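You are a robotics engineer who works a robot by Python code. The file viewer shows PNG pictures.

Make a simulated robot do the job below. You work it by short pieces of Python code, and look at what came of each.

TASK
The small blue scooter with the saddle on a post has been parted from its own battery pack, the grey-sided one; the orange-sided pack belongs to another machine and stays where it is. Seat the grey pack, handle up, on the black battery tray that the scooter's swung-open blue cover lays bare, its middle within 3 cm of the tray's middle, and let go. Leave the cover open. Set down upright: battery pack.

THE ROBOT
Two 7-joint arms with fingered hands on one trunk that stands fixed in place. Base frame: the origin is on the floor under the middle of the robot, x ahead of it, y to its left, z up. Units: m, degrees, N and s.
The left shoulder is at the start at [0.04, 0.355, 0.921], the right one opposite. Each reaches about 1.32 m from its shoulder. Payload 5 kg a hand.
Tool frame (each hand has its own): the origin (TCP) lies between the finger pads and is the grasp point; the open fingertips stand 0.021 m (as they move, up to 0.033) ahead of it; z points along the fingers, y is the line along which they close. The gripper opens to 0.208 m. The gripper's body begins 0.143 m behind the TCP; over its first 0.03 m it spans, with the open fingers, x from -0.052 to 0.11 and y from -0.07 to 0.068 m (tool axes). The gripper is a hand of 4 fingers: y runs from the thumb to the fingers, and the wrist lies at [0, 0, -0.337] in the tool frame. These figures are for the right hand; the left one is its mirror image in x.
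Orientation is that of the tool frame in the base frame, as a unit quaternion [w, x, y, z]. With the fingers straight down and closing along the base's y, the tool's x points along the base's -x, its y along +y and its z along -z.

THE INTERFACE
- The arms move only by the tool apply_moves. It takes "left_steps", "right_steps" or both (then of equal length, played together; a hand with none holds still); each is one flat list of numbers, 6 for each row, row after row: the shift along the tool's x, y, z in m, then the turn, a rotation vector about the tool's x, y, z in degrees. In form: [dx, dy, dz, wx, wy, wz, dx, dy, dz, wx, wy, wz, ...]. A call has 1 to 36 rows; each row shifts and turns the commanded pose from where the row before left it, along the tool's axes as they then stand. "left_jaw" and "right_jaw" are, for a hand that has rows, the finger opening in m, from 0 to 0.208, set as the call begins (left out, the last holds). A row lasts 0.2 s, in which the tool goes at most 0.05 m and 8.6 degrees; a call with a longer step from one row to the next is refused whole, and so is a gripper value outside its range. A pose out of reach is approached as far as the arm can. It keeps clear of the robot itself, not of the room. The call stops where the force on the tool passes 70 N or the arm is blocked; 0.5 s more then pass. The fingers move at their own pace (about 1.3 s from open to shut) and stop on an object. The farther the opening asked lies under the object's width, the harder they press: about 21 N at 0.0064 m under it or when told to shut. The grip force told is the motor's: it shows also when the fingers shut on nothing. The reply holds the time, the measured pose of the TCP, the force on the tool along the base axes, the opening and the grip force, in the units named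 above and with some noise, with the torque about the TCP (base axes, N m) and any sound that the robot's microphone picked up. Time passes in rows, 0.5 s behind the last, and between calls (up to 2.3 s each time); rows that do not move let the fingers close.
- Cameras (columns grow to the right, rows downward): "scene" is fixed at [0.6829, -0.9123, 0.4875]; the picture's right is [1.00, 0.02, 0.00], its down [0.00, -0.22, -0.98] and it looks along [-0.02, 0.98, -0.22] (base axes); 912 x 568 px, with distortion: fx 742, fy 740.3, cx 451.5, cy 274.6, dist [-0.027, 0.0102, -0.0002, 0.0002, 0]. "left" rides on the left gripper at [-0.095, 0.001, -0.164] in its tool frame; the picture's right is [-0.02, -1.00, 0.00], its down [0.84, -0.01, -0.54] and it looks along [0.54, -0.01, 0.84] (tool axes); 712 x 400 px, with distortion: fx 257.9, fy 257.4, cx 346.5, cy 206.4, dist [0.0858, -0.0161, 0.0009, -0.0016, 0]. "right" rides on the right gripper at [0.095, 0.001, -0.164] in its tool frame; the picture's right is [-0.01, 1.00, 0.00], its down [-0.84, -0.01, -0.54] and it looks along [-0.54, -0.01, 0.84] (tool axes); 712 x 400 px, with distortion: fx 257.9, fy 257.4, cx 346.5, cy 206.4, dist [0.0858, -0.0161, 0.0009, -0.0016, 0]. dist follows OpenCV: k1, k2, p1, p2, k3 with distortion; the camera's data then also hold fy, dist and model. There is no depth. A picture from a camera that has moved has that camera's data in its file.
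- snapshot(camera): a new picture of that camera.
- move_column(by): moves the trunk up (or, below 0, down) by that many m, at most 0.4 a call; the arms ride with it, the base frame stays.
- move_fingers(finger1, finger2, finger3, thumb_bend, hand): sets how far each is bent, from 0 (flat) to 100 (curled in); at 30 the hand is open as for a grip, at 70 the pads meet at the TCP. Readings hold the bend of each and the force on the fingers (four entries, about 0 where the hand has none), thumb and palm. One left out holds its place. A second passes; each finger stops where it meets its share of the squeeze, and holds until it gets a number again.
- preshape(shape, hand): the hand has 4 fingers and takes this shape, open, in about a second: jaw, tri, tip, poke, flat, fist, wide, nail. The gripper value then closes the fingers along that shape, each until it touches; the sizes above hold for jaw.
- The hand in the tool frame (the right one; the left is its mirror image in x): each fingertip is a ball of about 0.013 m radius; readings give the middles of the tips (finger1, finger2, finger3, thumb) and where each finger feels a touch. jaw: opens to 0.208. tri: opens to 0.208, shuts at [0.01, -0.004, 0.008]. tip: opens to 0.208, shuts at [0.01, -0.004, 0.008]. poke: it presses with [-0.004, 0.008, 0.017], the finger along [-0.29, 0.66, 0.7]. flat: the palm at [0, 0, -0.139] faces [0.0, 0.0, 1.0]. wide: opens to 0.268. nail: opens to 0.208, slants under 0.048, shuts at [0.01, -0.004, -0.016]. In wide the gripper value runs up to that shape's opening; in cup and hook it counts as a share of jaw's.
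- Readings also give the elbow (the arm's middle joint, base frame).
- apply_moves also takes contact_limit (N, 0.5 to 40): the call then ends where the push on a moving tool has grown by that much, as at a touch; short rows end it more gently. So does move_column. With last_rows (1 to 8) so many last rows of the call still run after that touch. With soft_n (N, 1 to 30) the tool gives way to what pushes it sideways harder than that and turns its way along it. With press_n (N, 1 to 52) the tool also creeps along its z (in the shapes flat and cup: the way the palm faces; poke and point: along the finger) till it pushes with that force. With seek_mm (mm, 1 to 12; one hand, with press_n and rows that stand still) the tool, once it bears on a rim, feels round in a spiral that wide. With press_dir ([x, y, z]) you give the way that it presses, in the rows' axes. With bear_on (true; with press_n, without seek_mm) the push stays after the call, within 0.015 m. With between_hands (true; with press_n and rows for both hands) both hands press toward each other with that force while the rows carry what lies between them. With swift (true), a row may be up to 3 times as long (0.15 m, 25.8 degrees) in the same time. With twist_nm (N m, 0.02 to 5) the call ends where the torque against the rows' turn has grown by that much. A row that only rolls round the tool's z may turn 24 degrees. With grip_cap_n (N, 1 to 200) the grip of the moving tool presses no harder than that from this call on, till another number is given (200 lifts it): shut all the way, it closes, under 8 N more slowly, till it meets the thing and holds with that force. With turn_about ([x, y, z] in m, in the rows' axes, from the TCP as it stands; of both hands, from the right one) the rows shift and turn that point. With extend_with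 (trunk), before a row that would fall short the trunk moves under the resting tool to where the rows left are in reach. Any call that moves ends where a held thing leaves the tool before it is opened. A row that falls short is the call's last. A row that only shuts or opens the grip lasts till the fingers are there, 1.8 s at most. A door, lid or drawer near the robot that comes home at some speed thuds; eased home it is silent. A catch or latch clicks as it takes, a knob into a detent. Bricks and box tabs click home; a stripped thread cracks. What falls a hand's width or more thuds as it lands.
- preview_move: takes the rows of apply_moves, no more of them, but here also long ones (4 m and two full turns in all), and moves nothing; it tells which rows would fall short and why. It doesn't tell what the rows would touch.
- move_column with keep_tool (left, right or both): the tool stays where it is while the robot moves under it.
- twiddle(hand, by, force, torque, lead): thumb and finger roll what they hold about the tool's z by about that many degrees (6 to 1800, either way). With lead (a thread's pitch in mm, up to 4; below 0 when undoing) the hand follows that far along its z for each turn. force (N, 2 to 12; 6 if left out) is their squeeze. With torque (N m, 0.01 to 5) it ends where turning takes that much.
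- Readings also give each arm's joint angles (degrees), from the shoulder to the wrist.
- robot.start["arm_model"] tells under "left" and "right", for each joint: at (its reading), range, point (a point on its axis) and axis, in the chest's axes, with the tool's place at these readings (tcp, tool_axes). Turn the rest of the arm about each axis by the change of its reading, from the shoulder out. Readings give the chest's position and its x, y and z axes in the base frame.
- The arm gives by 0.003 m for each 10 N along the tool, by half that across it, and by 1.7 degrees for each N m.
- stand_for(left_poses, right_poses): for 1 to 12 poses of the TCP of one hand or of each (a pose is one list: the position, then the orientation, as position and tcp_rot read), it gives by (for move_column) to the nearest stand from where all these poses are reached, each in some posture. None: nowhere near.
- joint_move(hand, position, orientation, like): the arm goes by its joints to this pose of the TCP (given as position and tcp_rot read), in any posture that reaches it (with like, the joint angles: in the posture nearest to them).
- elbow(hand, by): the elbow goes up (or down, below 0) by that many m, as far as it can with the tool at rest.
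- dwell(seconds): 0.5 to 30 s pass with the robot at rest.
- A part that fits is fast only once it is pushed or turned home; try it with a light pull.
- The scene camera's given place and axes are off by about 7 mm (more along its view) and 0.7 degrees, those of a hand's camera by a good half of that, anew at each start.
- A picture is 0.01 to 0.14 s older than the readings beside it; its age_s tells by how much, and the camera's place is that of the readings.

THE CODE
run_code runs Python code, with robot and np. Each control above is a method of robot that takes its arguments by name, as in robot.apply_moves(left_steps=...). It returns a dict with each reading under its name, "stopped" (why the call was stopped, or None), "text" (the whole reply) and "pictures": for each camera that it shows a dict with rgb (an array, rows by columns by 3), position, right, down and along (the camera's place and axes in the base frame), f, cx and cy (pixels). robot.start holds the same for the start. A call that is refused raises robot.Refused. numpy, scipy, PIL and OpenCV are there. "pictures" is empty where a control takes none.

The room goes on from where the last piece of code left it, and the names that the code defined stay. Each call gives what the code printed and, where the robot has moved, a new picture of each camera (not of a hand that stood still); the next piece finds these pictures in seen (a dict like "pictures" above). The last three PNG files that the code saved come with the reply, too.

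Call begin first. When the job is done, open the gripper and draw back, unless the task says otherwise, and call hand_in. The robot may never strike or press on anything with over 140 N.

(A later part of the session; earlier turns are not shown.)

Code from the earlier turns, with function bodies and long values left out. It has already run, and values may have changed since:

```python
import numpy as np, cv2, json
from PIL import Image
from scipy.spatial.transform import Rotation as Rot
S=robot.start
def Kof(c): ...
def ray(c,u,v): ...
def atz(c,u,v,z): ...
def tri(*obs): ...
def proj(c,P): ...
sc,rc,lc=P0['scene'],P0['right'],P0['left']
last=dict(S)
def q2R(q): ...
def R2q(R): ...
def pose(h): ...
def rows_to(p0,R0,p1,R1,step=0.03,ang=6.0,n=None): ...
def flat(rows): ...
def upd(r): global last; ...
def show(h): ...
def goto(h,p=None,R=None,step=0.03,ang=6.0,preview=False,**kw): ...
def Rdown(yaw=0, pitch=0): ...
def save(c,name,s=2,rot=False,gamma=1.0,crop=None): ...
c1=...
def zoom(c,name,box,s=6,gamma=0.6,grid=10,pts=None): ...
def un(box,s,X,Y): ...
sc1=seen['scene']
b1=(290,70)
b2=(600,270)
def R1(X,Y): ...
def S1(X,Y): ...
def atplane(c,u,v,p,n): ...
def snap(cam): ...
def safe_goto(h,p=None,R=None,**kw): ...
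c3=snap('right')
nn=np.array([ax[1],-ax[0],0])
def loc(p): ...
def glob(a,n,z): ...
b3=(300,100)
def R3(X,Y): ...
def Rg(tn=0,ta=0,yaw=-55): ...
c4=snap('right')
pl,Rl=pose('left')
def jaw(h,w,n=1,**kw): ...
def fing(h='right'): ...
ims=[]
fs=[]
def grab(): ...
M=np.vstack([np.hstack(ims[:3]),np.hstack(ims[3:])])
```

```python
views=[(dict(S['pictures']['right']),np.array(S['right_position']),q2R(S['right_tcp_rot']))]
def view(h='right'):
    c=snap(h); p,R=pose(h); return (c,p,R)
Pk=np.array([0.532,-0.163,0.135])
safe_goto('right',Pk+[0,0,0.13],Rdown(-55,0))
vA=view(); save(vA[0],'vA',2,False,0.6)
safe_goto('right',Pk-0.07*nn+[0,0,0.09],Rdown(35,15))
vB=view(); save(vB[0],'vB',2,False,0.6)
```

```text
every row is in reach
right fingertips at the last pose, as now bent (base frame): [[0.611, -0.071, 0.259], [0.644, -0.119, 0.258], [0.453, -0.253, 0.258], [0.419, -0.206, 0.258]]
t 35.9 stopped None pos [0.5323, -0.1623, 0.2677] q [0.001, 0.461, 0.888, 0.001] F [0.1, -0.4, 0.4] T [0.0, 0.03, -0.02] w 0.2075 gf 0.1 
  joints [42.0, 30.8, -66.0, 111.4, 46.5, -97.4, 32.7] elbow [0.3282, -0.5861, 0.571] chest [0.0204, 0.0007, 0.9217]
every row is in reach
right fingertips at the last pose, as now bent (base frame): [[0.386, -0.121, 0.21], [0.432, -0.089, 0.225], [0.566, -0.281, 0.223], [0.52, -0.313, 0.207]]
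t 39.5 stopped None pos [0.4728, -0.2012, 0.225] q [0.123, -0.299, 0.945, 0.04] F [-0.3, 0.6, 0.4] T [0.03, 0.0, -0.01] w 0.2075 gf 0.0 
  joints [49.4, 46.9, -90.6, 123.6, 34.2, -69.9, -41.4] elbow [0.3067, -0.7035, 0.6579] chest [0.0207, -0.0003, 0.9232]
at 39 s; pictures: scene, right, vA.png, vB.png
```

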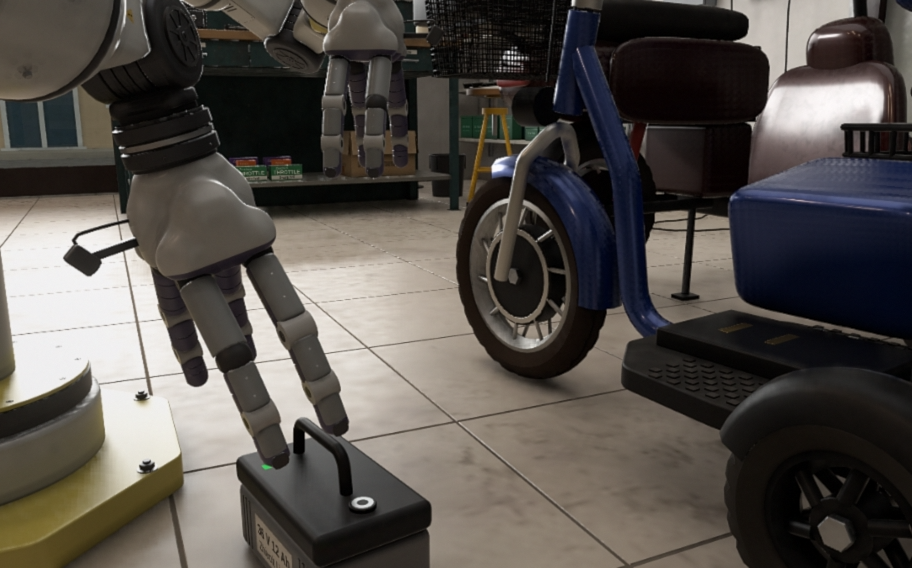

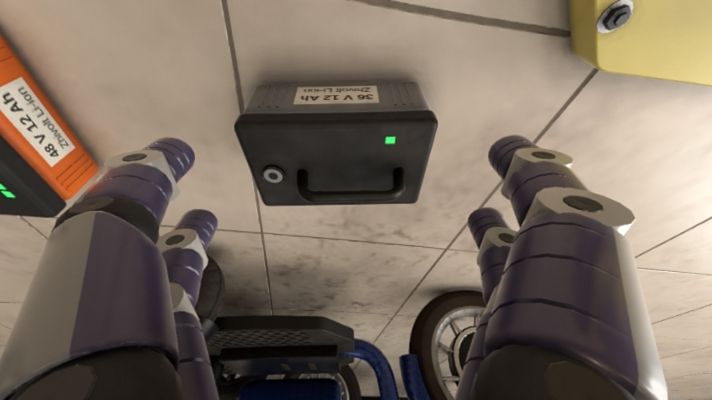

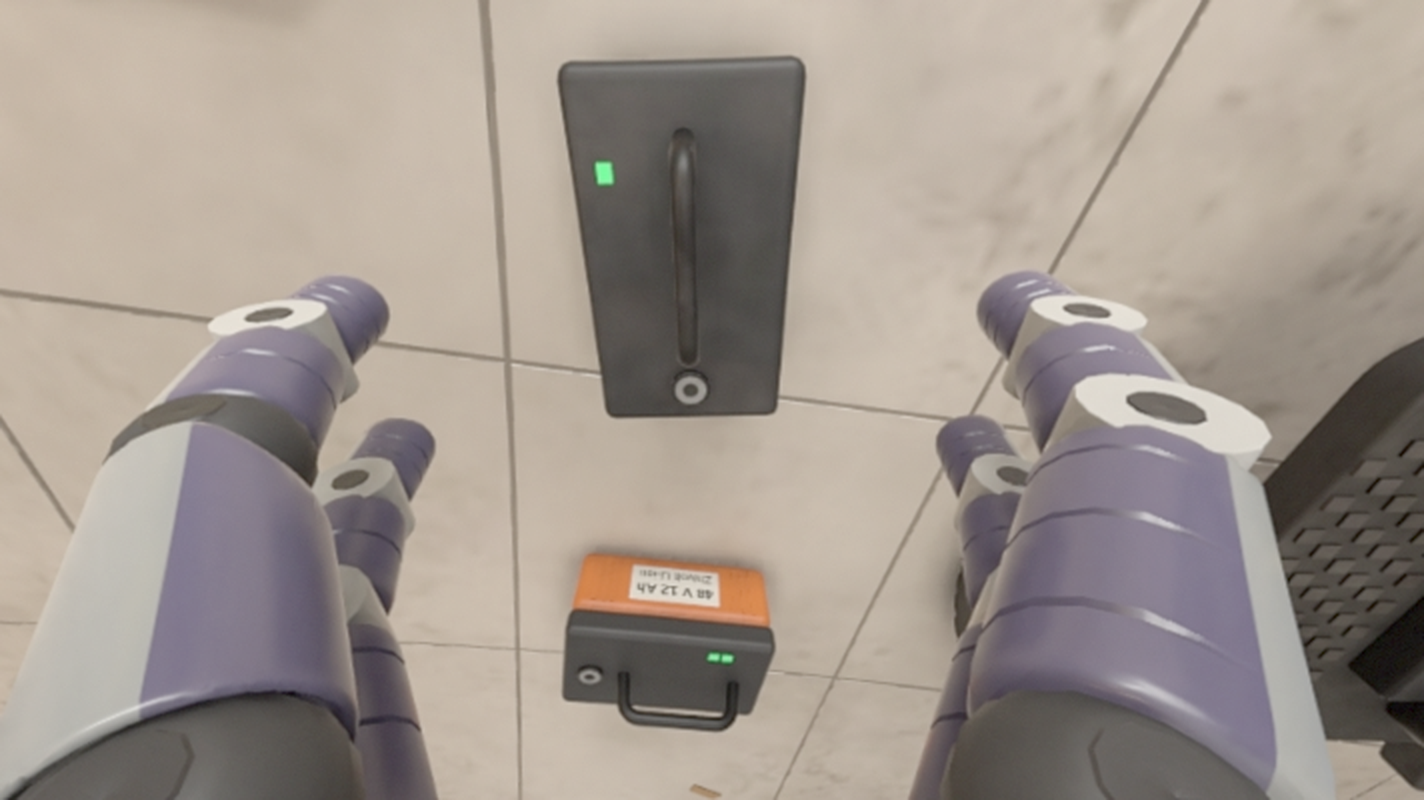

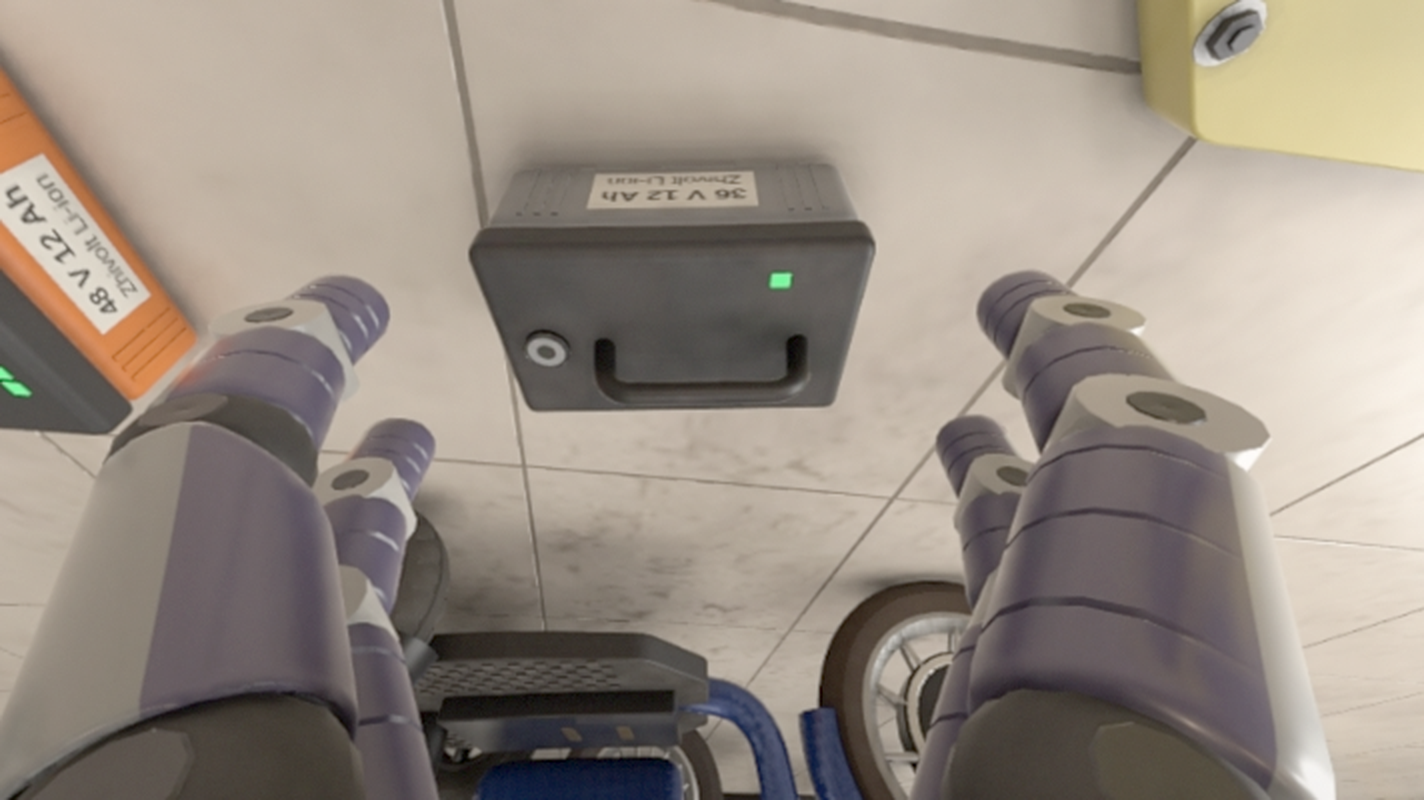

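```python
from scipy.optimize import least_squares
def blob(c,u,v,kind,r=9):
    u0,v0=int(round(u)),int(round(v)); a=c['rgb'][v0-r:v0+r+1,u0-r:u0+r+1].astype(float)
    if kind=='g': w=a[...,1]-(a[...,0]+a[...,2])/2
    elif kind=='y': w=(a[...,0]+a[...,1])/2-a[...,2]
    else: w=a.mean(2)
    w=np.clip(w-(np.median(w)+0.3*(w.max()-np.median(w))),0,None); w=np.minimum(w,w.max()*0.5)
    yy,xx=np.mgrid[-r:r+1,-r:r+1]
    return (u0+(w*xx).sum()/w.sum(),v0+(w*yy).sum()/w.sum())
cA,cB=vA[0],vB[0]
O=[] # (name,cam,kind,u,v)
for nm,c,ck,u,v,k,r in [('led',rc,'r',438.7,83.3,'g',8),('led',cA,'r',302,86,'g',10),('led',cB,'r',390,140,'g',10),('led',sc,'s',266.5,466.5,'g',10),
  ('key',rc,'r',384.2,158,'w',9),('key',cA,'r',345,194,'w',12),('key',cB,'r',273,174,'w',13),('key',sc,'s',362.5,503,'w',16),
  ('k1',c1,'r',416,147,'y',10),('k1',c3,'r',389.6,166.7,'y',9),('k1',c4,'r',182,50,'y',12),('k1',sc1,'s',735.5,327,'y',20),('k1',cB,'r',313,366,'y',6),
  ('k2',c1,'r',393,152,'y',10),('k2',c3,'r',372,162,'y',9),('k2',c4,'r',144,29,'y',12),('k2',sc1,'s',781,339,'y',20),('k2',cB,'r',286,367,'y',6)]:
    uv=blob(c,u,v,k,r); O.append((nm,c,ck)+uv); print(nm,np.round(uv,1),(u,v))
O+=[('F1',rc,'r',315.3,83.3),('F1',cA,'r',253.7,180.7),('F2',rc,'r',405.3,233.7),('F2',cB,'r',261.7,232.2),('F2',c3,'r',711.5-627/2,399.5-708/2),
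    ('F3',sc,'s',456.3,421.3),('F3',c3,'r',711.5-434/2,399.5-584/2),('F3',c4,'r',711.5-629/2,399.5-611/2)]
def fix(c,x):
    Rm=np.array([c['right'],c['down'],c['along']]).T
    R2=Rm@Rot.from_rotvec(x[3:6]).as_matrix()
    d=dict(c); d['position']=np.array(c['position'])+Rm@x[:3]; d['right'],d['down'],d['along']=R2.T
    return d
names=sorted({o[0] for o in O})
x0=np.concatenate([np.zeros(12)]+[tri(*[(o[1],o[3],o[4]) for o in O if o[0]==n])[0] for n in names])
def res(x):
    r=[]
    for n,c,ck,u,v in O:
        i=names.index(n); r+=list((proj(fix(c,x[:6] if ck=='r' else x[6:12]),x[12+3*i:15+3*i])[0]-[u,v])/1.0)
    r+=list(x[:3]/0.003)+list(x[3:6]/0.005)+list(x[6:9]/0.006)+list(x[9:12]/0.01)
    for n in names:
        if n[0]=='F': r.append(x[14+3*names.index(n)]/0.0005)
    return np.array(r)
sol=least_squares(res,x0); x=sol.x; XR,XS=x[:6],x[6:12]
print(XR,XS); print(np.round(sol.fun,1))
for i,n in enumerate(names): print(n,x[12+3*i:15+3*i],loc(x[12+3*i:15+3*i]))
zoom(cB,'z1',(225,70,450,215),6,0.5); zoom(cA,'z2',(270,20,410,215),5,0.5); zoom(sc,'z3',(225,405,445,568),6,0.5)
```

```text
led [438.4  83. ] (438.7, 83.3)
led [301.7  86.1] (302, 86)
led [389.9 139.8] (390, 140)
led [266.5 466.1] (266.5, 466.5)
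key [384.1 158. ] (384.2, 158)
key [345.  194.7] (345, 194)
key [272.6 175.6] (273, 174)
key [362.6 501.9] (362.5, 503)
k1 [416.5 146.7] (416, 147)
k1 [390. 166.] (389.6, 166.7)
k1 [182.6  48.9] (182, 50)
k1 [735.9 316.2] (735.5, 327)
k1 [312.3 365.9] (313, 366)
k2 [392.9 151.6] (393, 152)
k2 [372.5 161.2] (372, 162)
k2 [144.8  28.5] (144, 29)
k2 [783.7 331.9] (781, 339)
k2 [285.4 366.7] (286, 367)
[-0.0077  0.0189 -0.0127  0.0233  0.0142  0.0048] [ 0.0589  0.0371 -0.0023  0.0765 -0.0593  0.094 ]
[  0.5  -1.2  -3.5   3.6   4.5   1.2   4.4   1.9  -0.   -0.4   0.1   1.5
   1.   -0.7   0.4  -0.2  -4.2  -0.7  -0.2  -0.8   4.3   3.4   1.6   3.5
  -0.3   3.7  -3.5  -1.6  -0.6  -1.    4.3   1.1   2.3  -0.2  -0.1   0.6
  -1.7   0.4   0.7  -1.7  -2.2  -2.1   1.3  -2.1  -2.5   2.9 -10.3  -5.9
  21.   24.4 -29.8 -32.   -2.6   6.3  -4.2   4.7   2.8   1.    9.8   6.2
  -0.4   7.7  -5.9   9.4   0.2   0.6  -0.3]
F1 [ 0.4604 -0.3631  0.0001] [ 0.0399 -0.7615  0.0001]
F2 [ 0.8609 -0.1661  0.0003] [-0.0285 -0.3204  0.0003]
F3 [ 0.604   0.4043 -0.0002] [ 0.5861 -0.2037 -0.0002]
k1 [1.0474 0.0857 0.2103] [ 0.0707 -0.0232  0.2103]
k2 [1.0921 0.033  0.2014] [ 0.002  -0.0168  0.2014]
key [ 0.5793 -0.2368  0.1362] [ 0.0752 -0.5916  0.1362]
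led [ 0.4609 -0.1529  0.1447] [ 0.2117 -0.6405  0.1447]
at 39 s; pictures: z1.png, z2.png, z3.png
```

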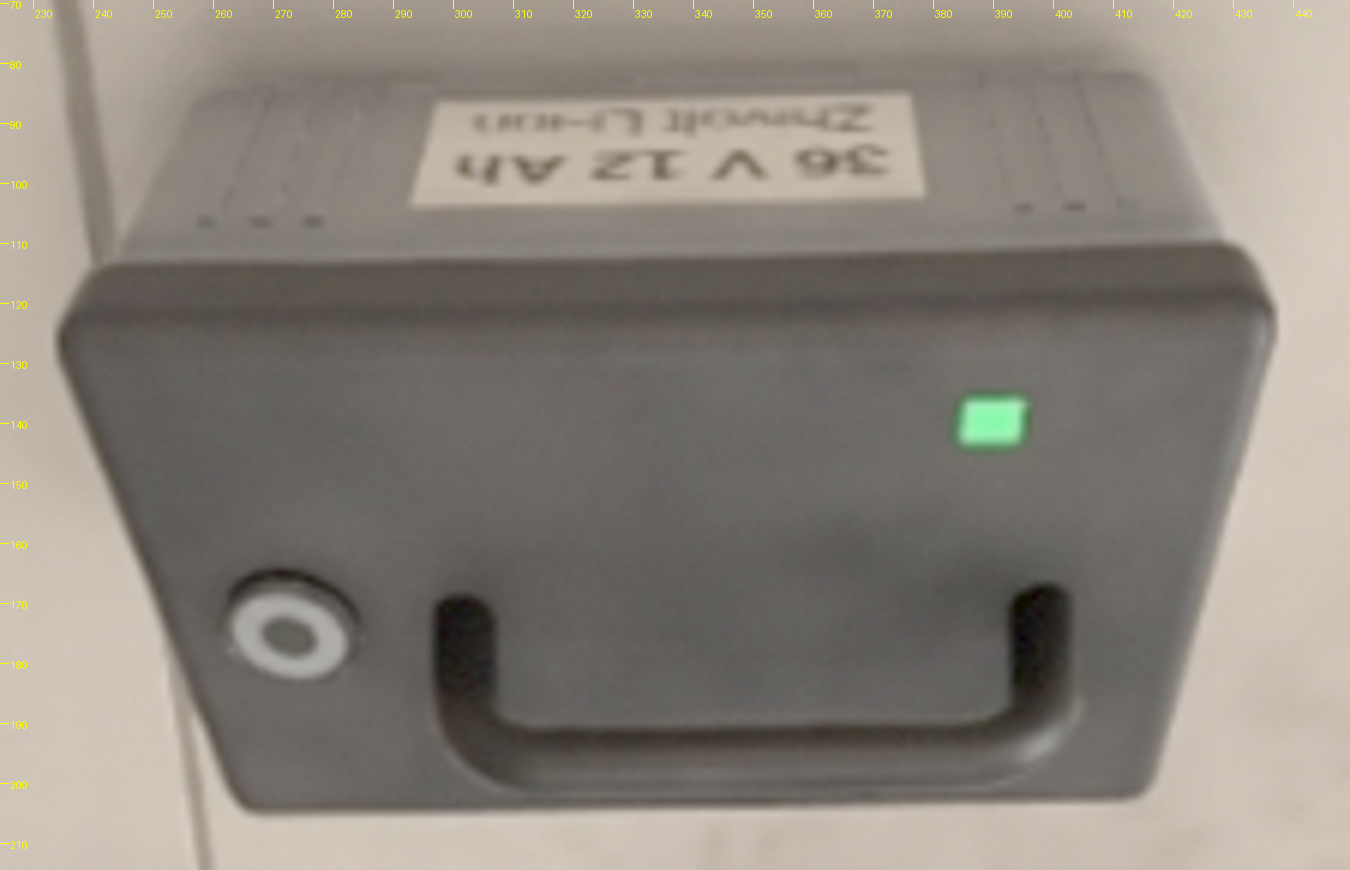

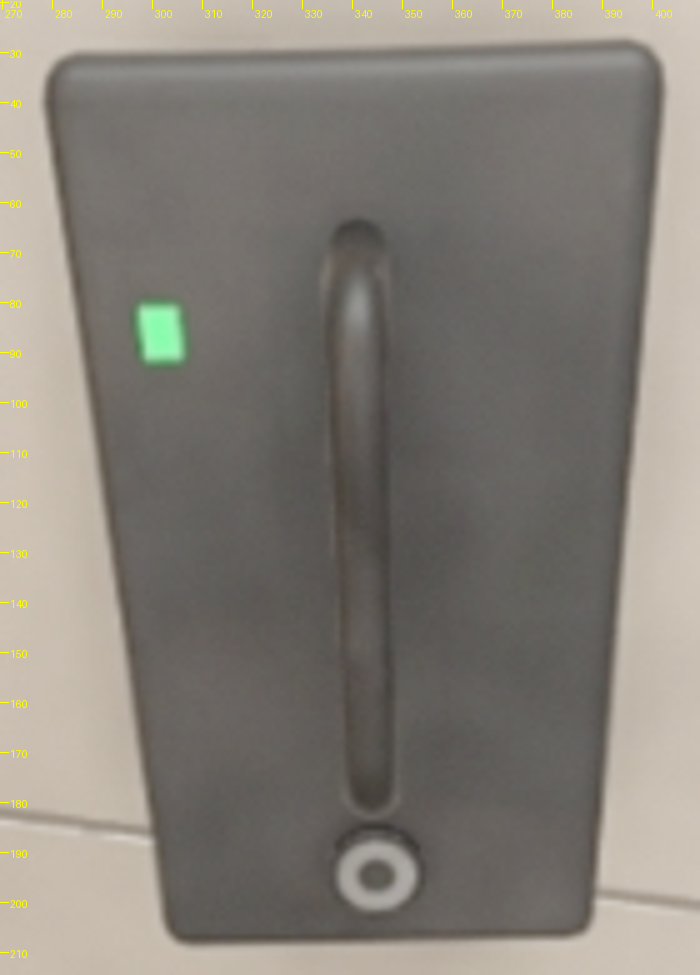

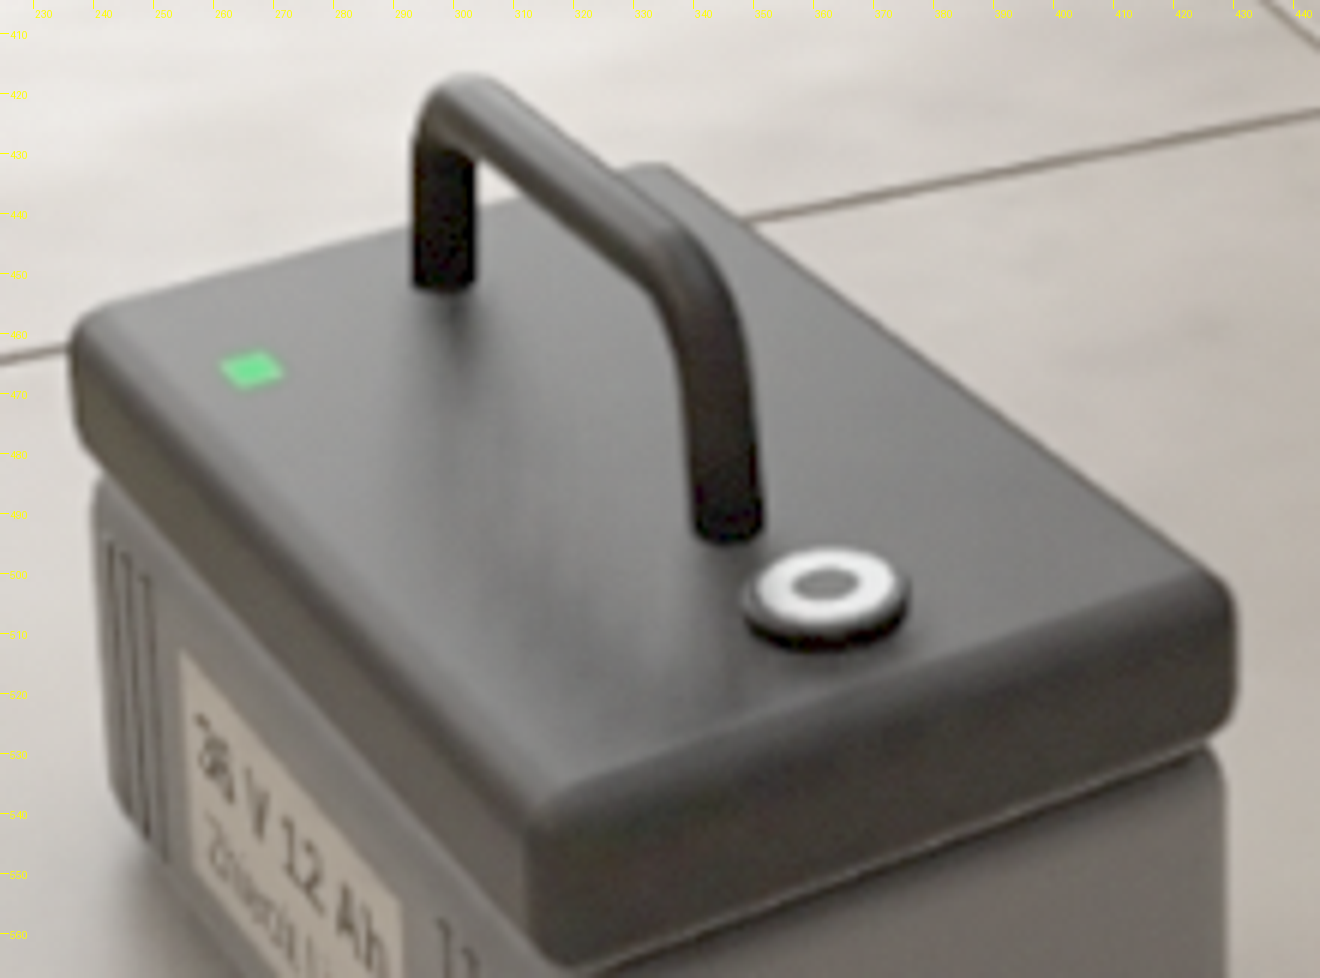

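```python
for o in O:
    if o[0][0]=='F': print(o[0],atz(o[1],o[3],o[4],0))
O2=[]
for o in O:
    if o[0]=='k1' and o[2]=='s': o=o[:3]+un(b2,5,680,289)
    if o[0]=='k2' and o[2]=='s': o=o[:3]+un(b2,5,908,347)
    if o[0]=='F3' and o[1] is c4: o=('F4',)+o[1:]
    O2.append(o)
O=O2+[('F4',sc,'s',367.5,348)]
O=[o for o in O if o[0]!='F4']
names=sorted({o[0] for o in O})
x0=np.concatenate([np.zeros(12)]+[tri(*[(o[1],o[3],o[4]) for o in O if o[0]==n])[0] for n in names])
sol=least_squares(res,x0,loss='soft_l1'); x=sol.x; XR,XS=x[:6],x[6:12]
print(XR,XS); print(np.round(sol.fun,1))
for i,n in enumerate(names): print(n,x[12+3*i:15+3*i],loc(x[12+3*i:15+3*i]))
```

```text
F1 [ 0.4621 -0.3589  0.    ]
F1 [ 0.462  -0.3591  0.    ]
F2 [ 0.864  -0.1653  0.    ]
F2 [ 0.8616 -0.1666  0.    ]
F2 [ 0.8681 -0.1621  0.    ]
F3 [0.6692 0.1913 0.    ]
F3 [0.6717 0.2406 0.    ]
F3 [0.4737 0.6463 0.    ]
[ 0.003  -0.0007 -0.0046 -0.0028 -0.0001 -0.0064] [ 0.002  -0.0042  0.0104  0.0109  0.0009  0.0072]
[ 0.7 -0.4  0.2  0.6  0.  -0.9  0.3 -0.3  0.6  0.   0.   0.2 -0.2 -0.2
 -0.1  0.  -0.3 -0.6 -0.2  0.3 -0.1  0.1 -0.1 -0.   0.2  0.2 -0.2 -0.5
  0.1  0.1 -0.3  0.2 -0.1  0.1  0.1  0.2 -0.3  0.6 -0.2 -0.7 -0.6  0.2
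  0.2  0.4  0.4 -0.1 -0.1  0.1 -0.2  0.2  1.  -0.2 -1.5 -0.6 -0.  -1.3
  0.3 -0.7  1.7  1.1  0.1  0.7  0.  -0.1  0. ]
F1 [ 0.4626 -0.3587  0.    ] [ 0.0422 -0.7572  0.    ]
F2 [ 0.8662 -0.1624 -0.    ] [-0.0285 -0.3139 -0.    ]
F3 [0.6697 0.2394 0.    ] [ 0.4133 -0.2444  0.    ]
k1 [1.0625 0.1003 0.1999] [ 0.0741 -0.0024  0.1999]
k2 [1.1024 0.0431 0.2001] [ 0.0043 -0.0025  0.2001]
key [ 0.5826 -0.2321  0.1165] [ 0.0771 -0.5863  0.1165]
led [ 0.4641 -0.1453  0.1117] [ 0.2161 -0.6336  0.1117]
at 39 s; pictures: none, as the robot has not moved
```

```python
fA,fB,fS,f1,f3,f4,f0=fix(cA,XR),fix(cB,XR),fix(sc,XS),fix(c1,XR),fix(c3,XR),fix(c4,XR),fix(rc,XR)
def B_(X,Y): return (fB,)+un((225,70),6,X,Y)
def A_(X,Y): return (fA,)+un((270,20),5,X,Y)
def S_(X,Y): return (fS,)+un((225,405),6,X,Y)
zl=0.111
p1=tri(B_(1040,608),S_(444,281)); p2=tri(B_(466,618),S_(728,530)); print('posts',p1,p2,np.linalg.norm(p1[0]-p2[0]))
hd=p1[0]-p2[0];hd[2]=0;hd/=np.linalg.norm(hd);hn=np.array([hd[1],-hd[0],0]);hc=(p1[0]+p2[0])/2
print('handle dir',np.degrees(np.arctan2(hd[1],hd[0])),hc)
print('bar from B',[atplane(*B_(X,Y),hc,hn) for X,Y in [(760,727),(760,757),(760,787),(560,760),(950,755)]])
print('bar from S',[atplane(*S_(X,Y),hc,hn) for X,Y in [(570,180),(520,143),(620,218)]])
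print('bar from A',[atz(*A_(X,Y),0.152) for X,Y in [(357,320),(368,740)]])
cs=[atz(*A_(X,Y),0.107) for X,Y in [(42,58),(668,38),(592,937),(168,945)]]; print(cs,np.mean(cs,0),[np.linalg.norm(cs[i]-cs[i-1]) for i in range(4)])
def R1(X,Y): return (f1,)+un(b1,7,X,Y)
def R3(X,Y): return (f3,)+un(b3,8,X,Y)
for k,o in dict(nf=[R1(1052,370),R3(943,424)],ff=[R1(1070,612),R3(778,690)],nr=[R1(352,537),R3(338,246)]).items():
    print(k,[loc(atz(*q,0.2)) for q in o])
print('fr',loc(atz(*R3(232,552),0.2)))
print('cover',[ (loc(p),e) for p,e in [tri(R1(1130,955),R3(830,935),(fS,731,197),(f4,711.5-1027/2,399.5-527/2))]])
print('fender front',[(loc(p),e) for p,e in [tri((f1,711.5-758/2,399.5-598/2),(fS,722,432),(f3,711.5-672/2,399.5-648/2))]])
print('fender top',loc(atplane(fS,840,366,glob(0,-0.3,0),nn)),loc(atplane(f1,711.5-860/2,399.5-506/2,glob(0,-0.28,0),nn)))
```

```text
posts (array([ 0.4917, -0.1078,  0.1121]), [0.0008, 0.0008]) (array([ 0.5616, -0.2034,  0.1112]), [0.0005, 0.0005]) 0.11839641694414332
handle dir 126.13991263597993 [ 0.5266 -0.1556  0.1117]
bar from B [array([ 0.5259, -0.1546,  0.1463]), array([ 0.526 , -0.1547,  0.1544]), array([ 0.5261, -0.1548,  0.1623]), array([ 0.5483, -0.1852,  0.1541]), array([ 0.505 , -0.1259,  0.1551])]
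bar from S [array([ 0.5268, -0.1558,  0.1541]), array([ 0.5142, -0.1385,  0.1537]), array([ 0.5388, -0.1722,  0.1543])]
bar from A [array([ 0.4959, -0.1125,  0.152 ]), array([ 0.5478, -0.1852,  0.152 ])]
[array([ 0.4196, -0.1157,  0.107 ]), array([ 0.5228, -0.04  ,  0.107 ]), array([ 0.6511, -0.2173,  0.107 ]), array([ 0.5469, -0.2926,  0.107 ])] [ 0.5351 -0.1664  0.107 ] [np.float64(0.21800166387445497), np.float64(0.12801011195576859), np.float64(0.21883732609953857), np.float64(0.1285145587236516)]
nf [array([ 0.1422, -0.0853,  0.2   ]), array([ 0.1377, -0.0894,  0.2   ])]
ff [array([0.1437, 0.0865, 0.2   ]), array([0.1446, 0.0775, 0.2   ])]
nr [array([-0.1385, -0.0838,  0.2   ]), array([-0.1418, -0.0854,  0.2   ])]
fr [-0.1378  0.0827  0.2   ]
cover [(array([0.1424, 0.0659, 0.3729]), [0.004, 0.004, 0.002, 0.0005])]
fender front [(array([-0.0964, -0.2563,  0.1774]), [0.0177, 0.0078, 0.0113])]
fender top [-0.2294 -0.3     0.2876] [-0.197  -0.28    0.3181]
at 39 s; pictures: none, as the robot has not moved
```

```python
C=np.array([1.104,0.0415,0])
TN=35
Rpick=Rot.from_rotvec(-hd*np.radians(TN))*Rdown(-53.9,0)
bar=np.array([hc[0],hc[1],0.1543])
Pg=bar-0.004*hd+Rpick.apply([0,0,0.007])
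print(Pg)
safe_goto('right',[0.47,-0.20,0.27],Rdown(-53.9,0))
jaw('right',0.042,3)
safe_goto('right',Pg+Rpick.apply([0,0,-0.07]),Rpick); fing()
cP=fix(snap('right'),XR); cS=fix(snap('scene'),XS)
def tool2w(q,h='right'):
    p,R=pose(h); return p+R.apply(q)
zoom(cP,'z1',(220,100,480,300),5,0.55,20,pts=proj(cP,[bar+hd*t for t in (-0.04,0,0.04)]+[tool2w(t) for t in last['right_fingertips']]))
zoom(cS,'z2',(140,250,460,568),4,0.55,20,pts=proj(cS,[bar+hd*t for t in (-0.04,0,0.04)]+[tool2w(t) for t in last['right_fingertips']]))
```

```text
[ 0.5322 -0.1564  0.1486]
every row is in reach
right fingertips at the last pose, as now bent (base frame): [[0.549, -0.11, 0.261], [0.583, -0.157, 0.261], [0.393, -0.294, 0.261], [0.359, -0.247, 0.26]]
t 43.0 stopped None pos [0.4729, -0.2018, 0.2698] q [-0.003, 0.456, 0.89, 0.001] F [-0.5, 0.7, -0.7] T [0.01, -0.07, 0.02] w 0.2075 gf 0.1 
  joints [38.5, 37.3, -66.6, 120.0, 46.0, -96.9, 34.7] elbow [0.2914, -0.6374, 0.5762] chest [0.0197, 0.0006, 0.9236]
every row is in reach
right fingertips at the last pose, as now bent (base frame): [[0.507, -0.138, 0.218], [0.541, -0.185, 0.218], [0.497, -0.217, 0.18], [0.463, -0.171, 0.179]]
t 48.2 stopped None pos [0.498, -0.1797, 0.2058] q [0.134, 0.43, 0.852, 0.268] F [0.1, 0.3, 1.1] T [0.02, 0.01, 0.0] w 0.0416 gf 0.0 
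  joints [19.9, 48.6, -67.1, 122.5, 10.5, -53.6, 39.7] elbow [0.1525, -0.7137, 0.5779] chest [0.0204, 0.0015, 0.923]
w 0.0416 gf 0.0 bend [62.0, 62.0, 62.0, 62.0] ff [0.0, 0.0, 0.0, 0.0, 0.0, 0.0] tips [[0.0293, 0.0345, 0.0092], [-0.0293, 0.0338, 0.0079], [-0.0296, -0.0342, 0.0091], [0.0294, -0.0335, 0.0078]]
at 48 s; pictures: scene, right, z1.png, z2.png
```

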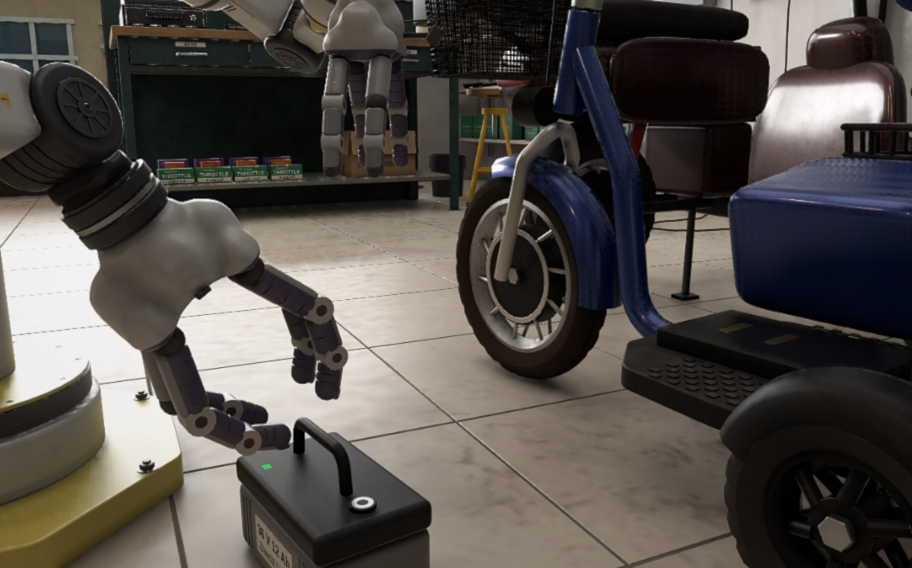

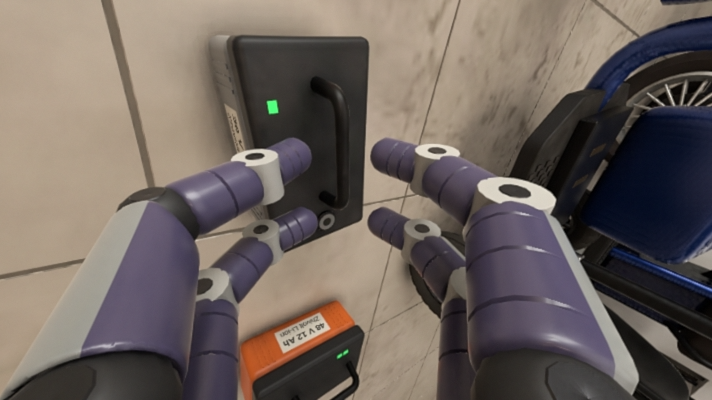

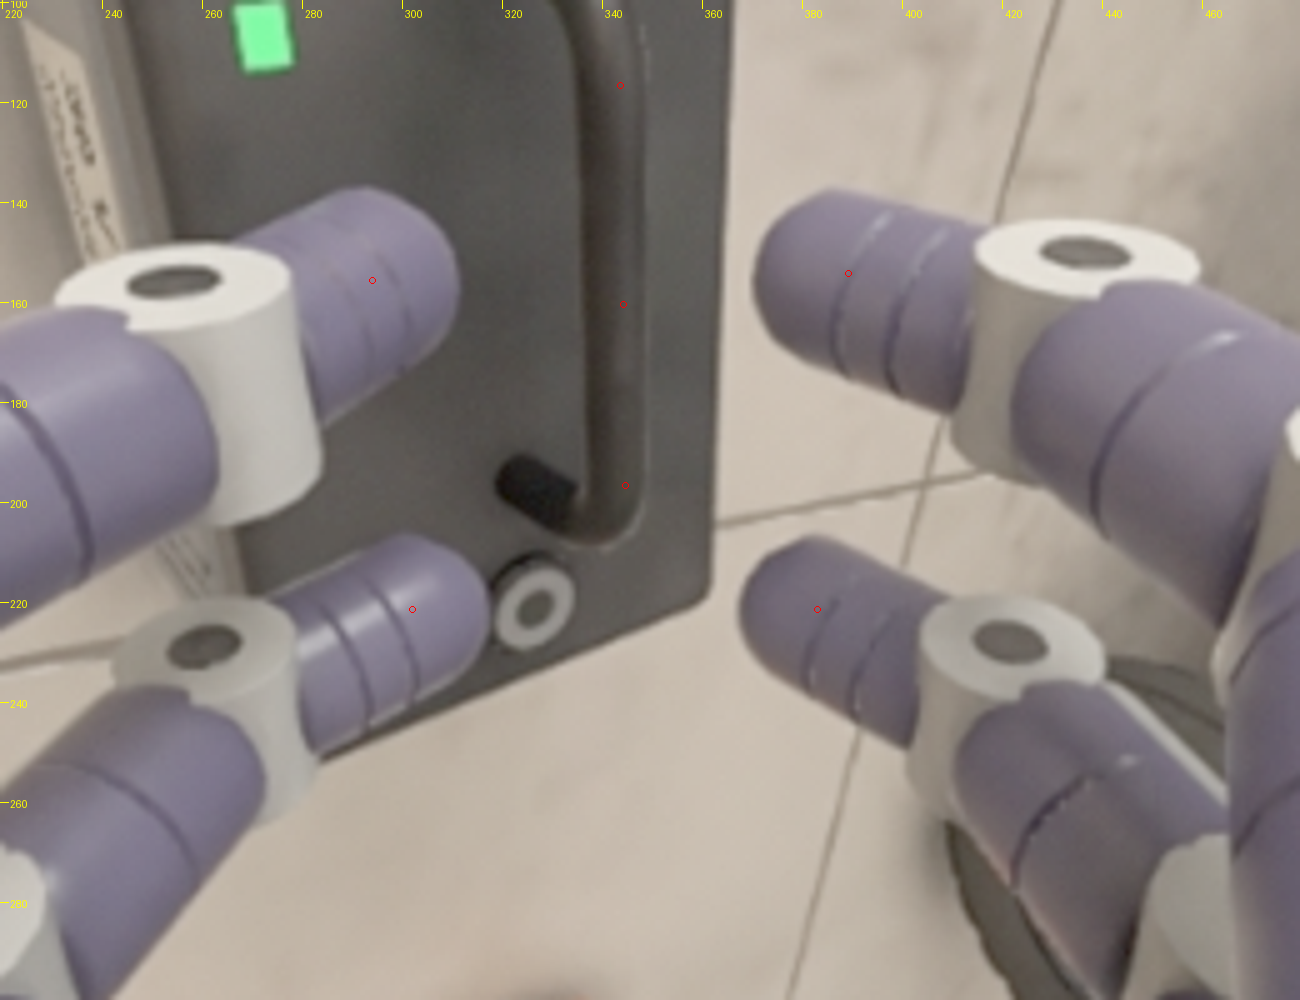

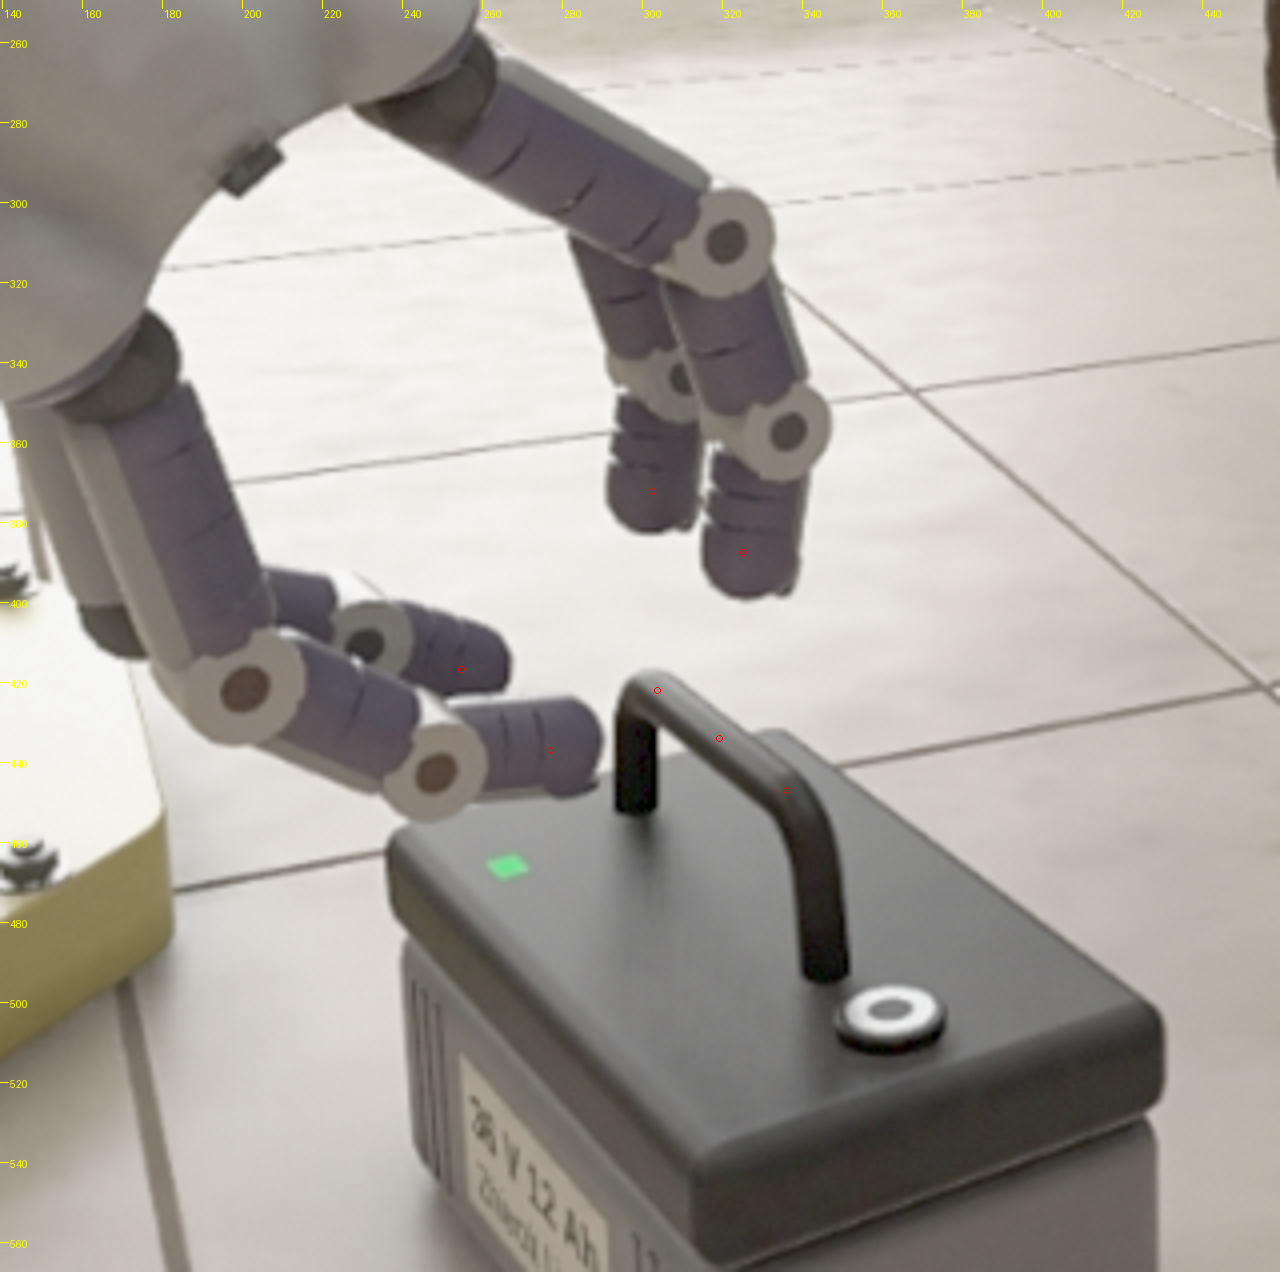

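```python
jaw('right',0.030,3); fing()
goto('right',Pg+Rpick.apply([0,0,-0.025]),Rpick,step=0.008,contact_limit=6)
if not last['stopped']: goto('right',Pg,Rpick,step=0.004,contact_limit=5)
fing()
cP=fix(snap('right'),XR); cS=fix(snap('scene'),XS)
zoom(cP,'z1',(220,60,480,300),4,0.55,20,pts=proj(cP,[bar+hd*t for t in (-0.04,0,0.04)]+[tool2w(t) for t in last['right_fingertips']]))
zoom(cS,'z2',(200,330,460,568),5,0.55,20)
```

```text
w 0.0302 gf 0.1 bend [64.0, 64.0, 64.0, 64.0] ff [0.0, 0.1, 0.1, 0.0, 0.0, 0.0] tips [[0.0293, 0.0281, 0.009], [-0.0286, 0.0286, 0.0084], [-0.0293, -0.028, 0.0082], [0.029, -0.0282, 0.0078]]
t 51.3 stopped None pos [0.5201, -0.1646, 0.1689] q [0.135, 0.434, 0.849, 0.268] F [0.1, 0.0, -0.2] T [0.0, -0.01, 0.0] w 0.0302 gf 0.1 
  joints [20.3, 44.6, -67.2, 116.3, 10.1, -51.3, 38.8] elbow [0.1594, -0.6915, 0.5535] chest [0.0204, 0.0014, 0.9229]
t 53.2 stopped None pos [0.5335, -0.1559, 0.1489] q [0.138, 0.433, 0.85, 0.267] F [-0.1, -0.4, 0.5] T [0.03, 0.0, 0.0] w 0.0302 gf 0.0 
  joints [21.0, 42.5, -67.8, 112.7, 9.6, -50.1, 38.5] elbow [0.1696, -0.6754, 0.5409] chest [0.0205, -0.0003, 0.9224]
w 0.0302 gf 0.0 bend [64.0, 64.0, 64.0, 64.0] ff [0.0, 0.1, 0.0, 0.0, 0.0, 0.1] tips [[0.0293, 0.0281, 0.009], [-0.0286, 0.0286, 0.0084], [-0.0293, -0.028, 0.0082], [0.029, -0.0282, 0.0078]]
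at 53 s; pictures: scene, right, z1.png, z2.png
```

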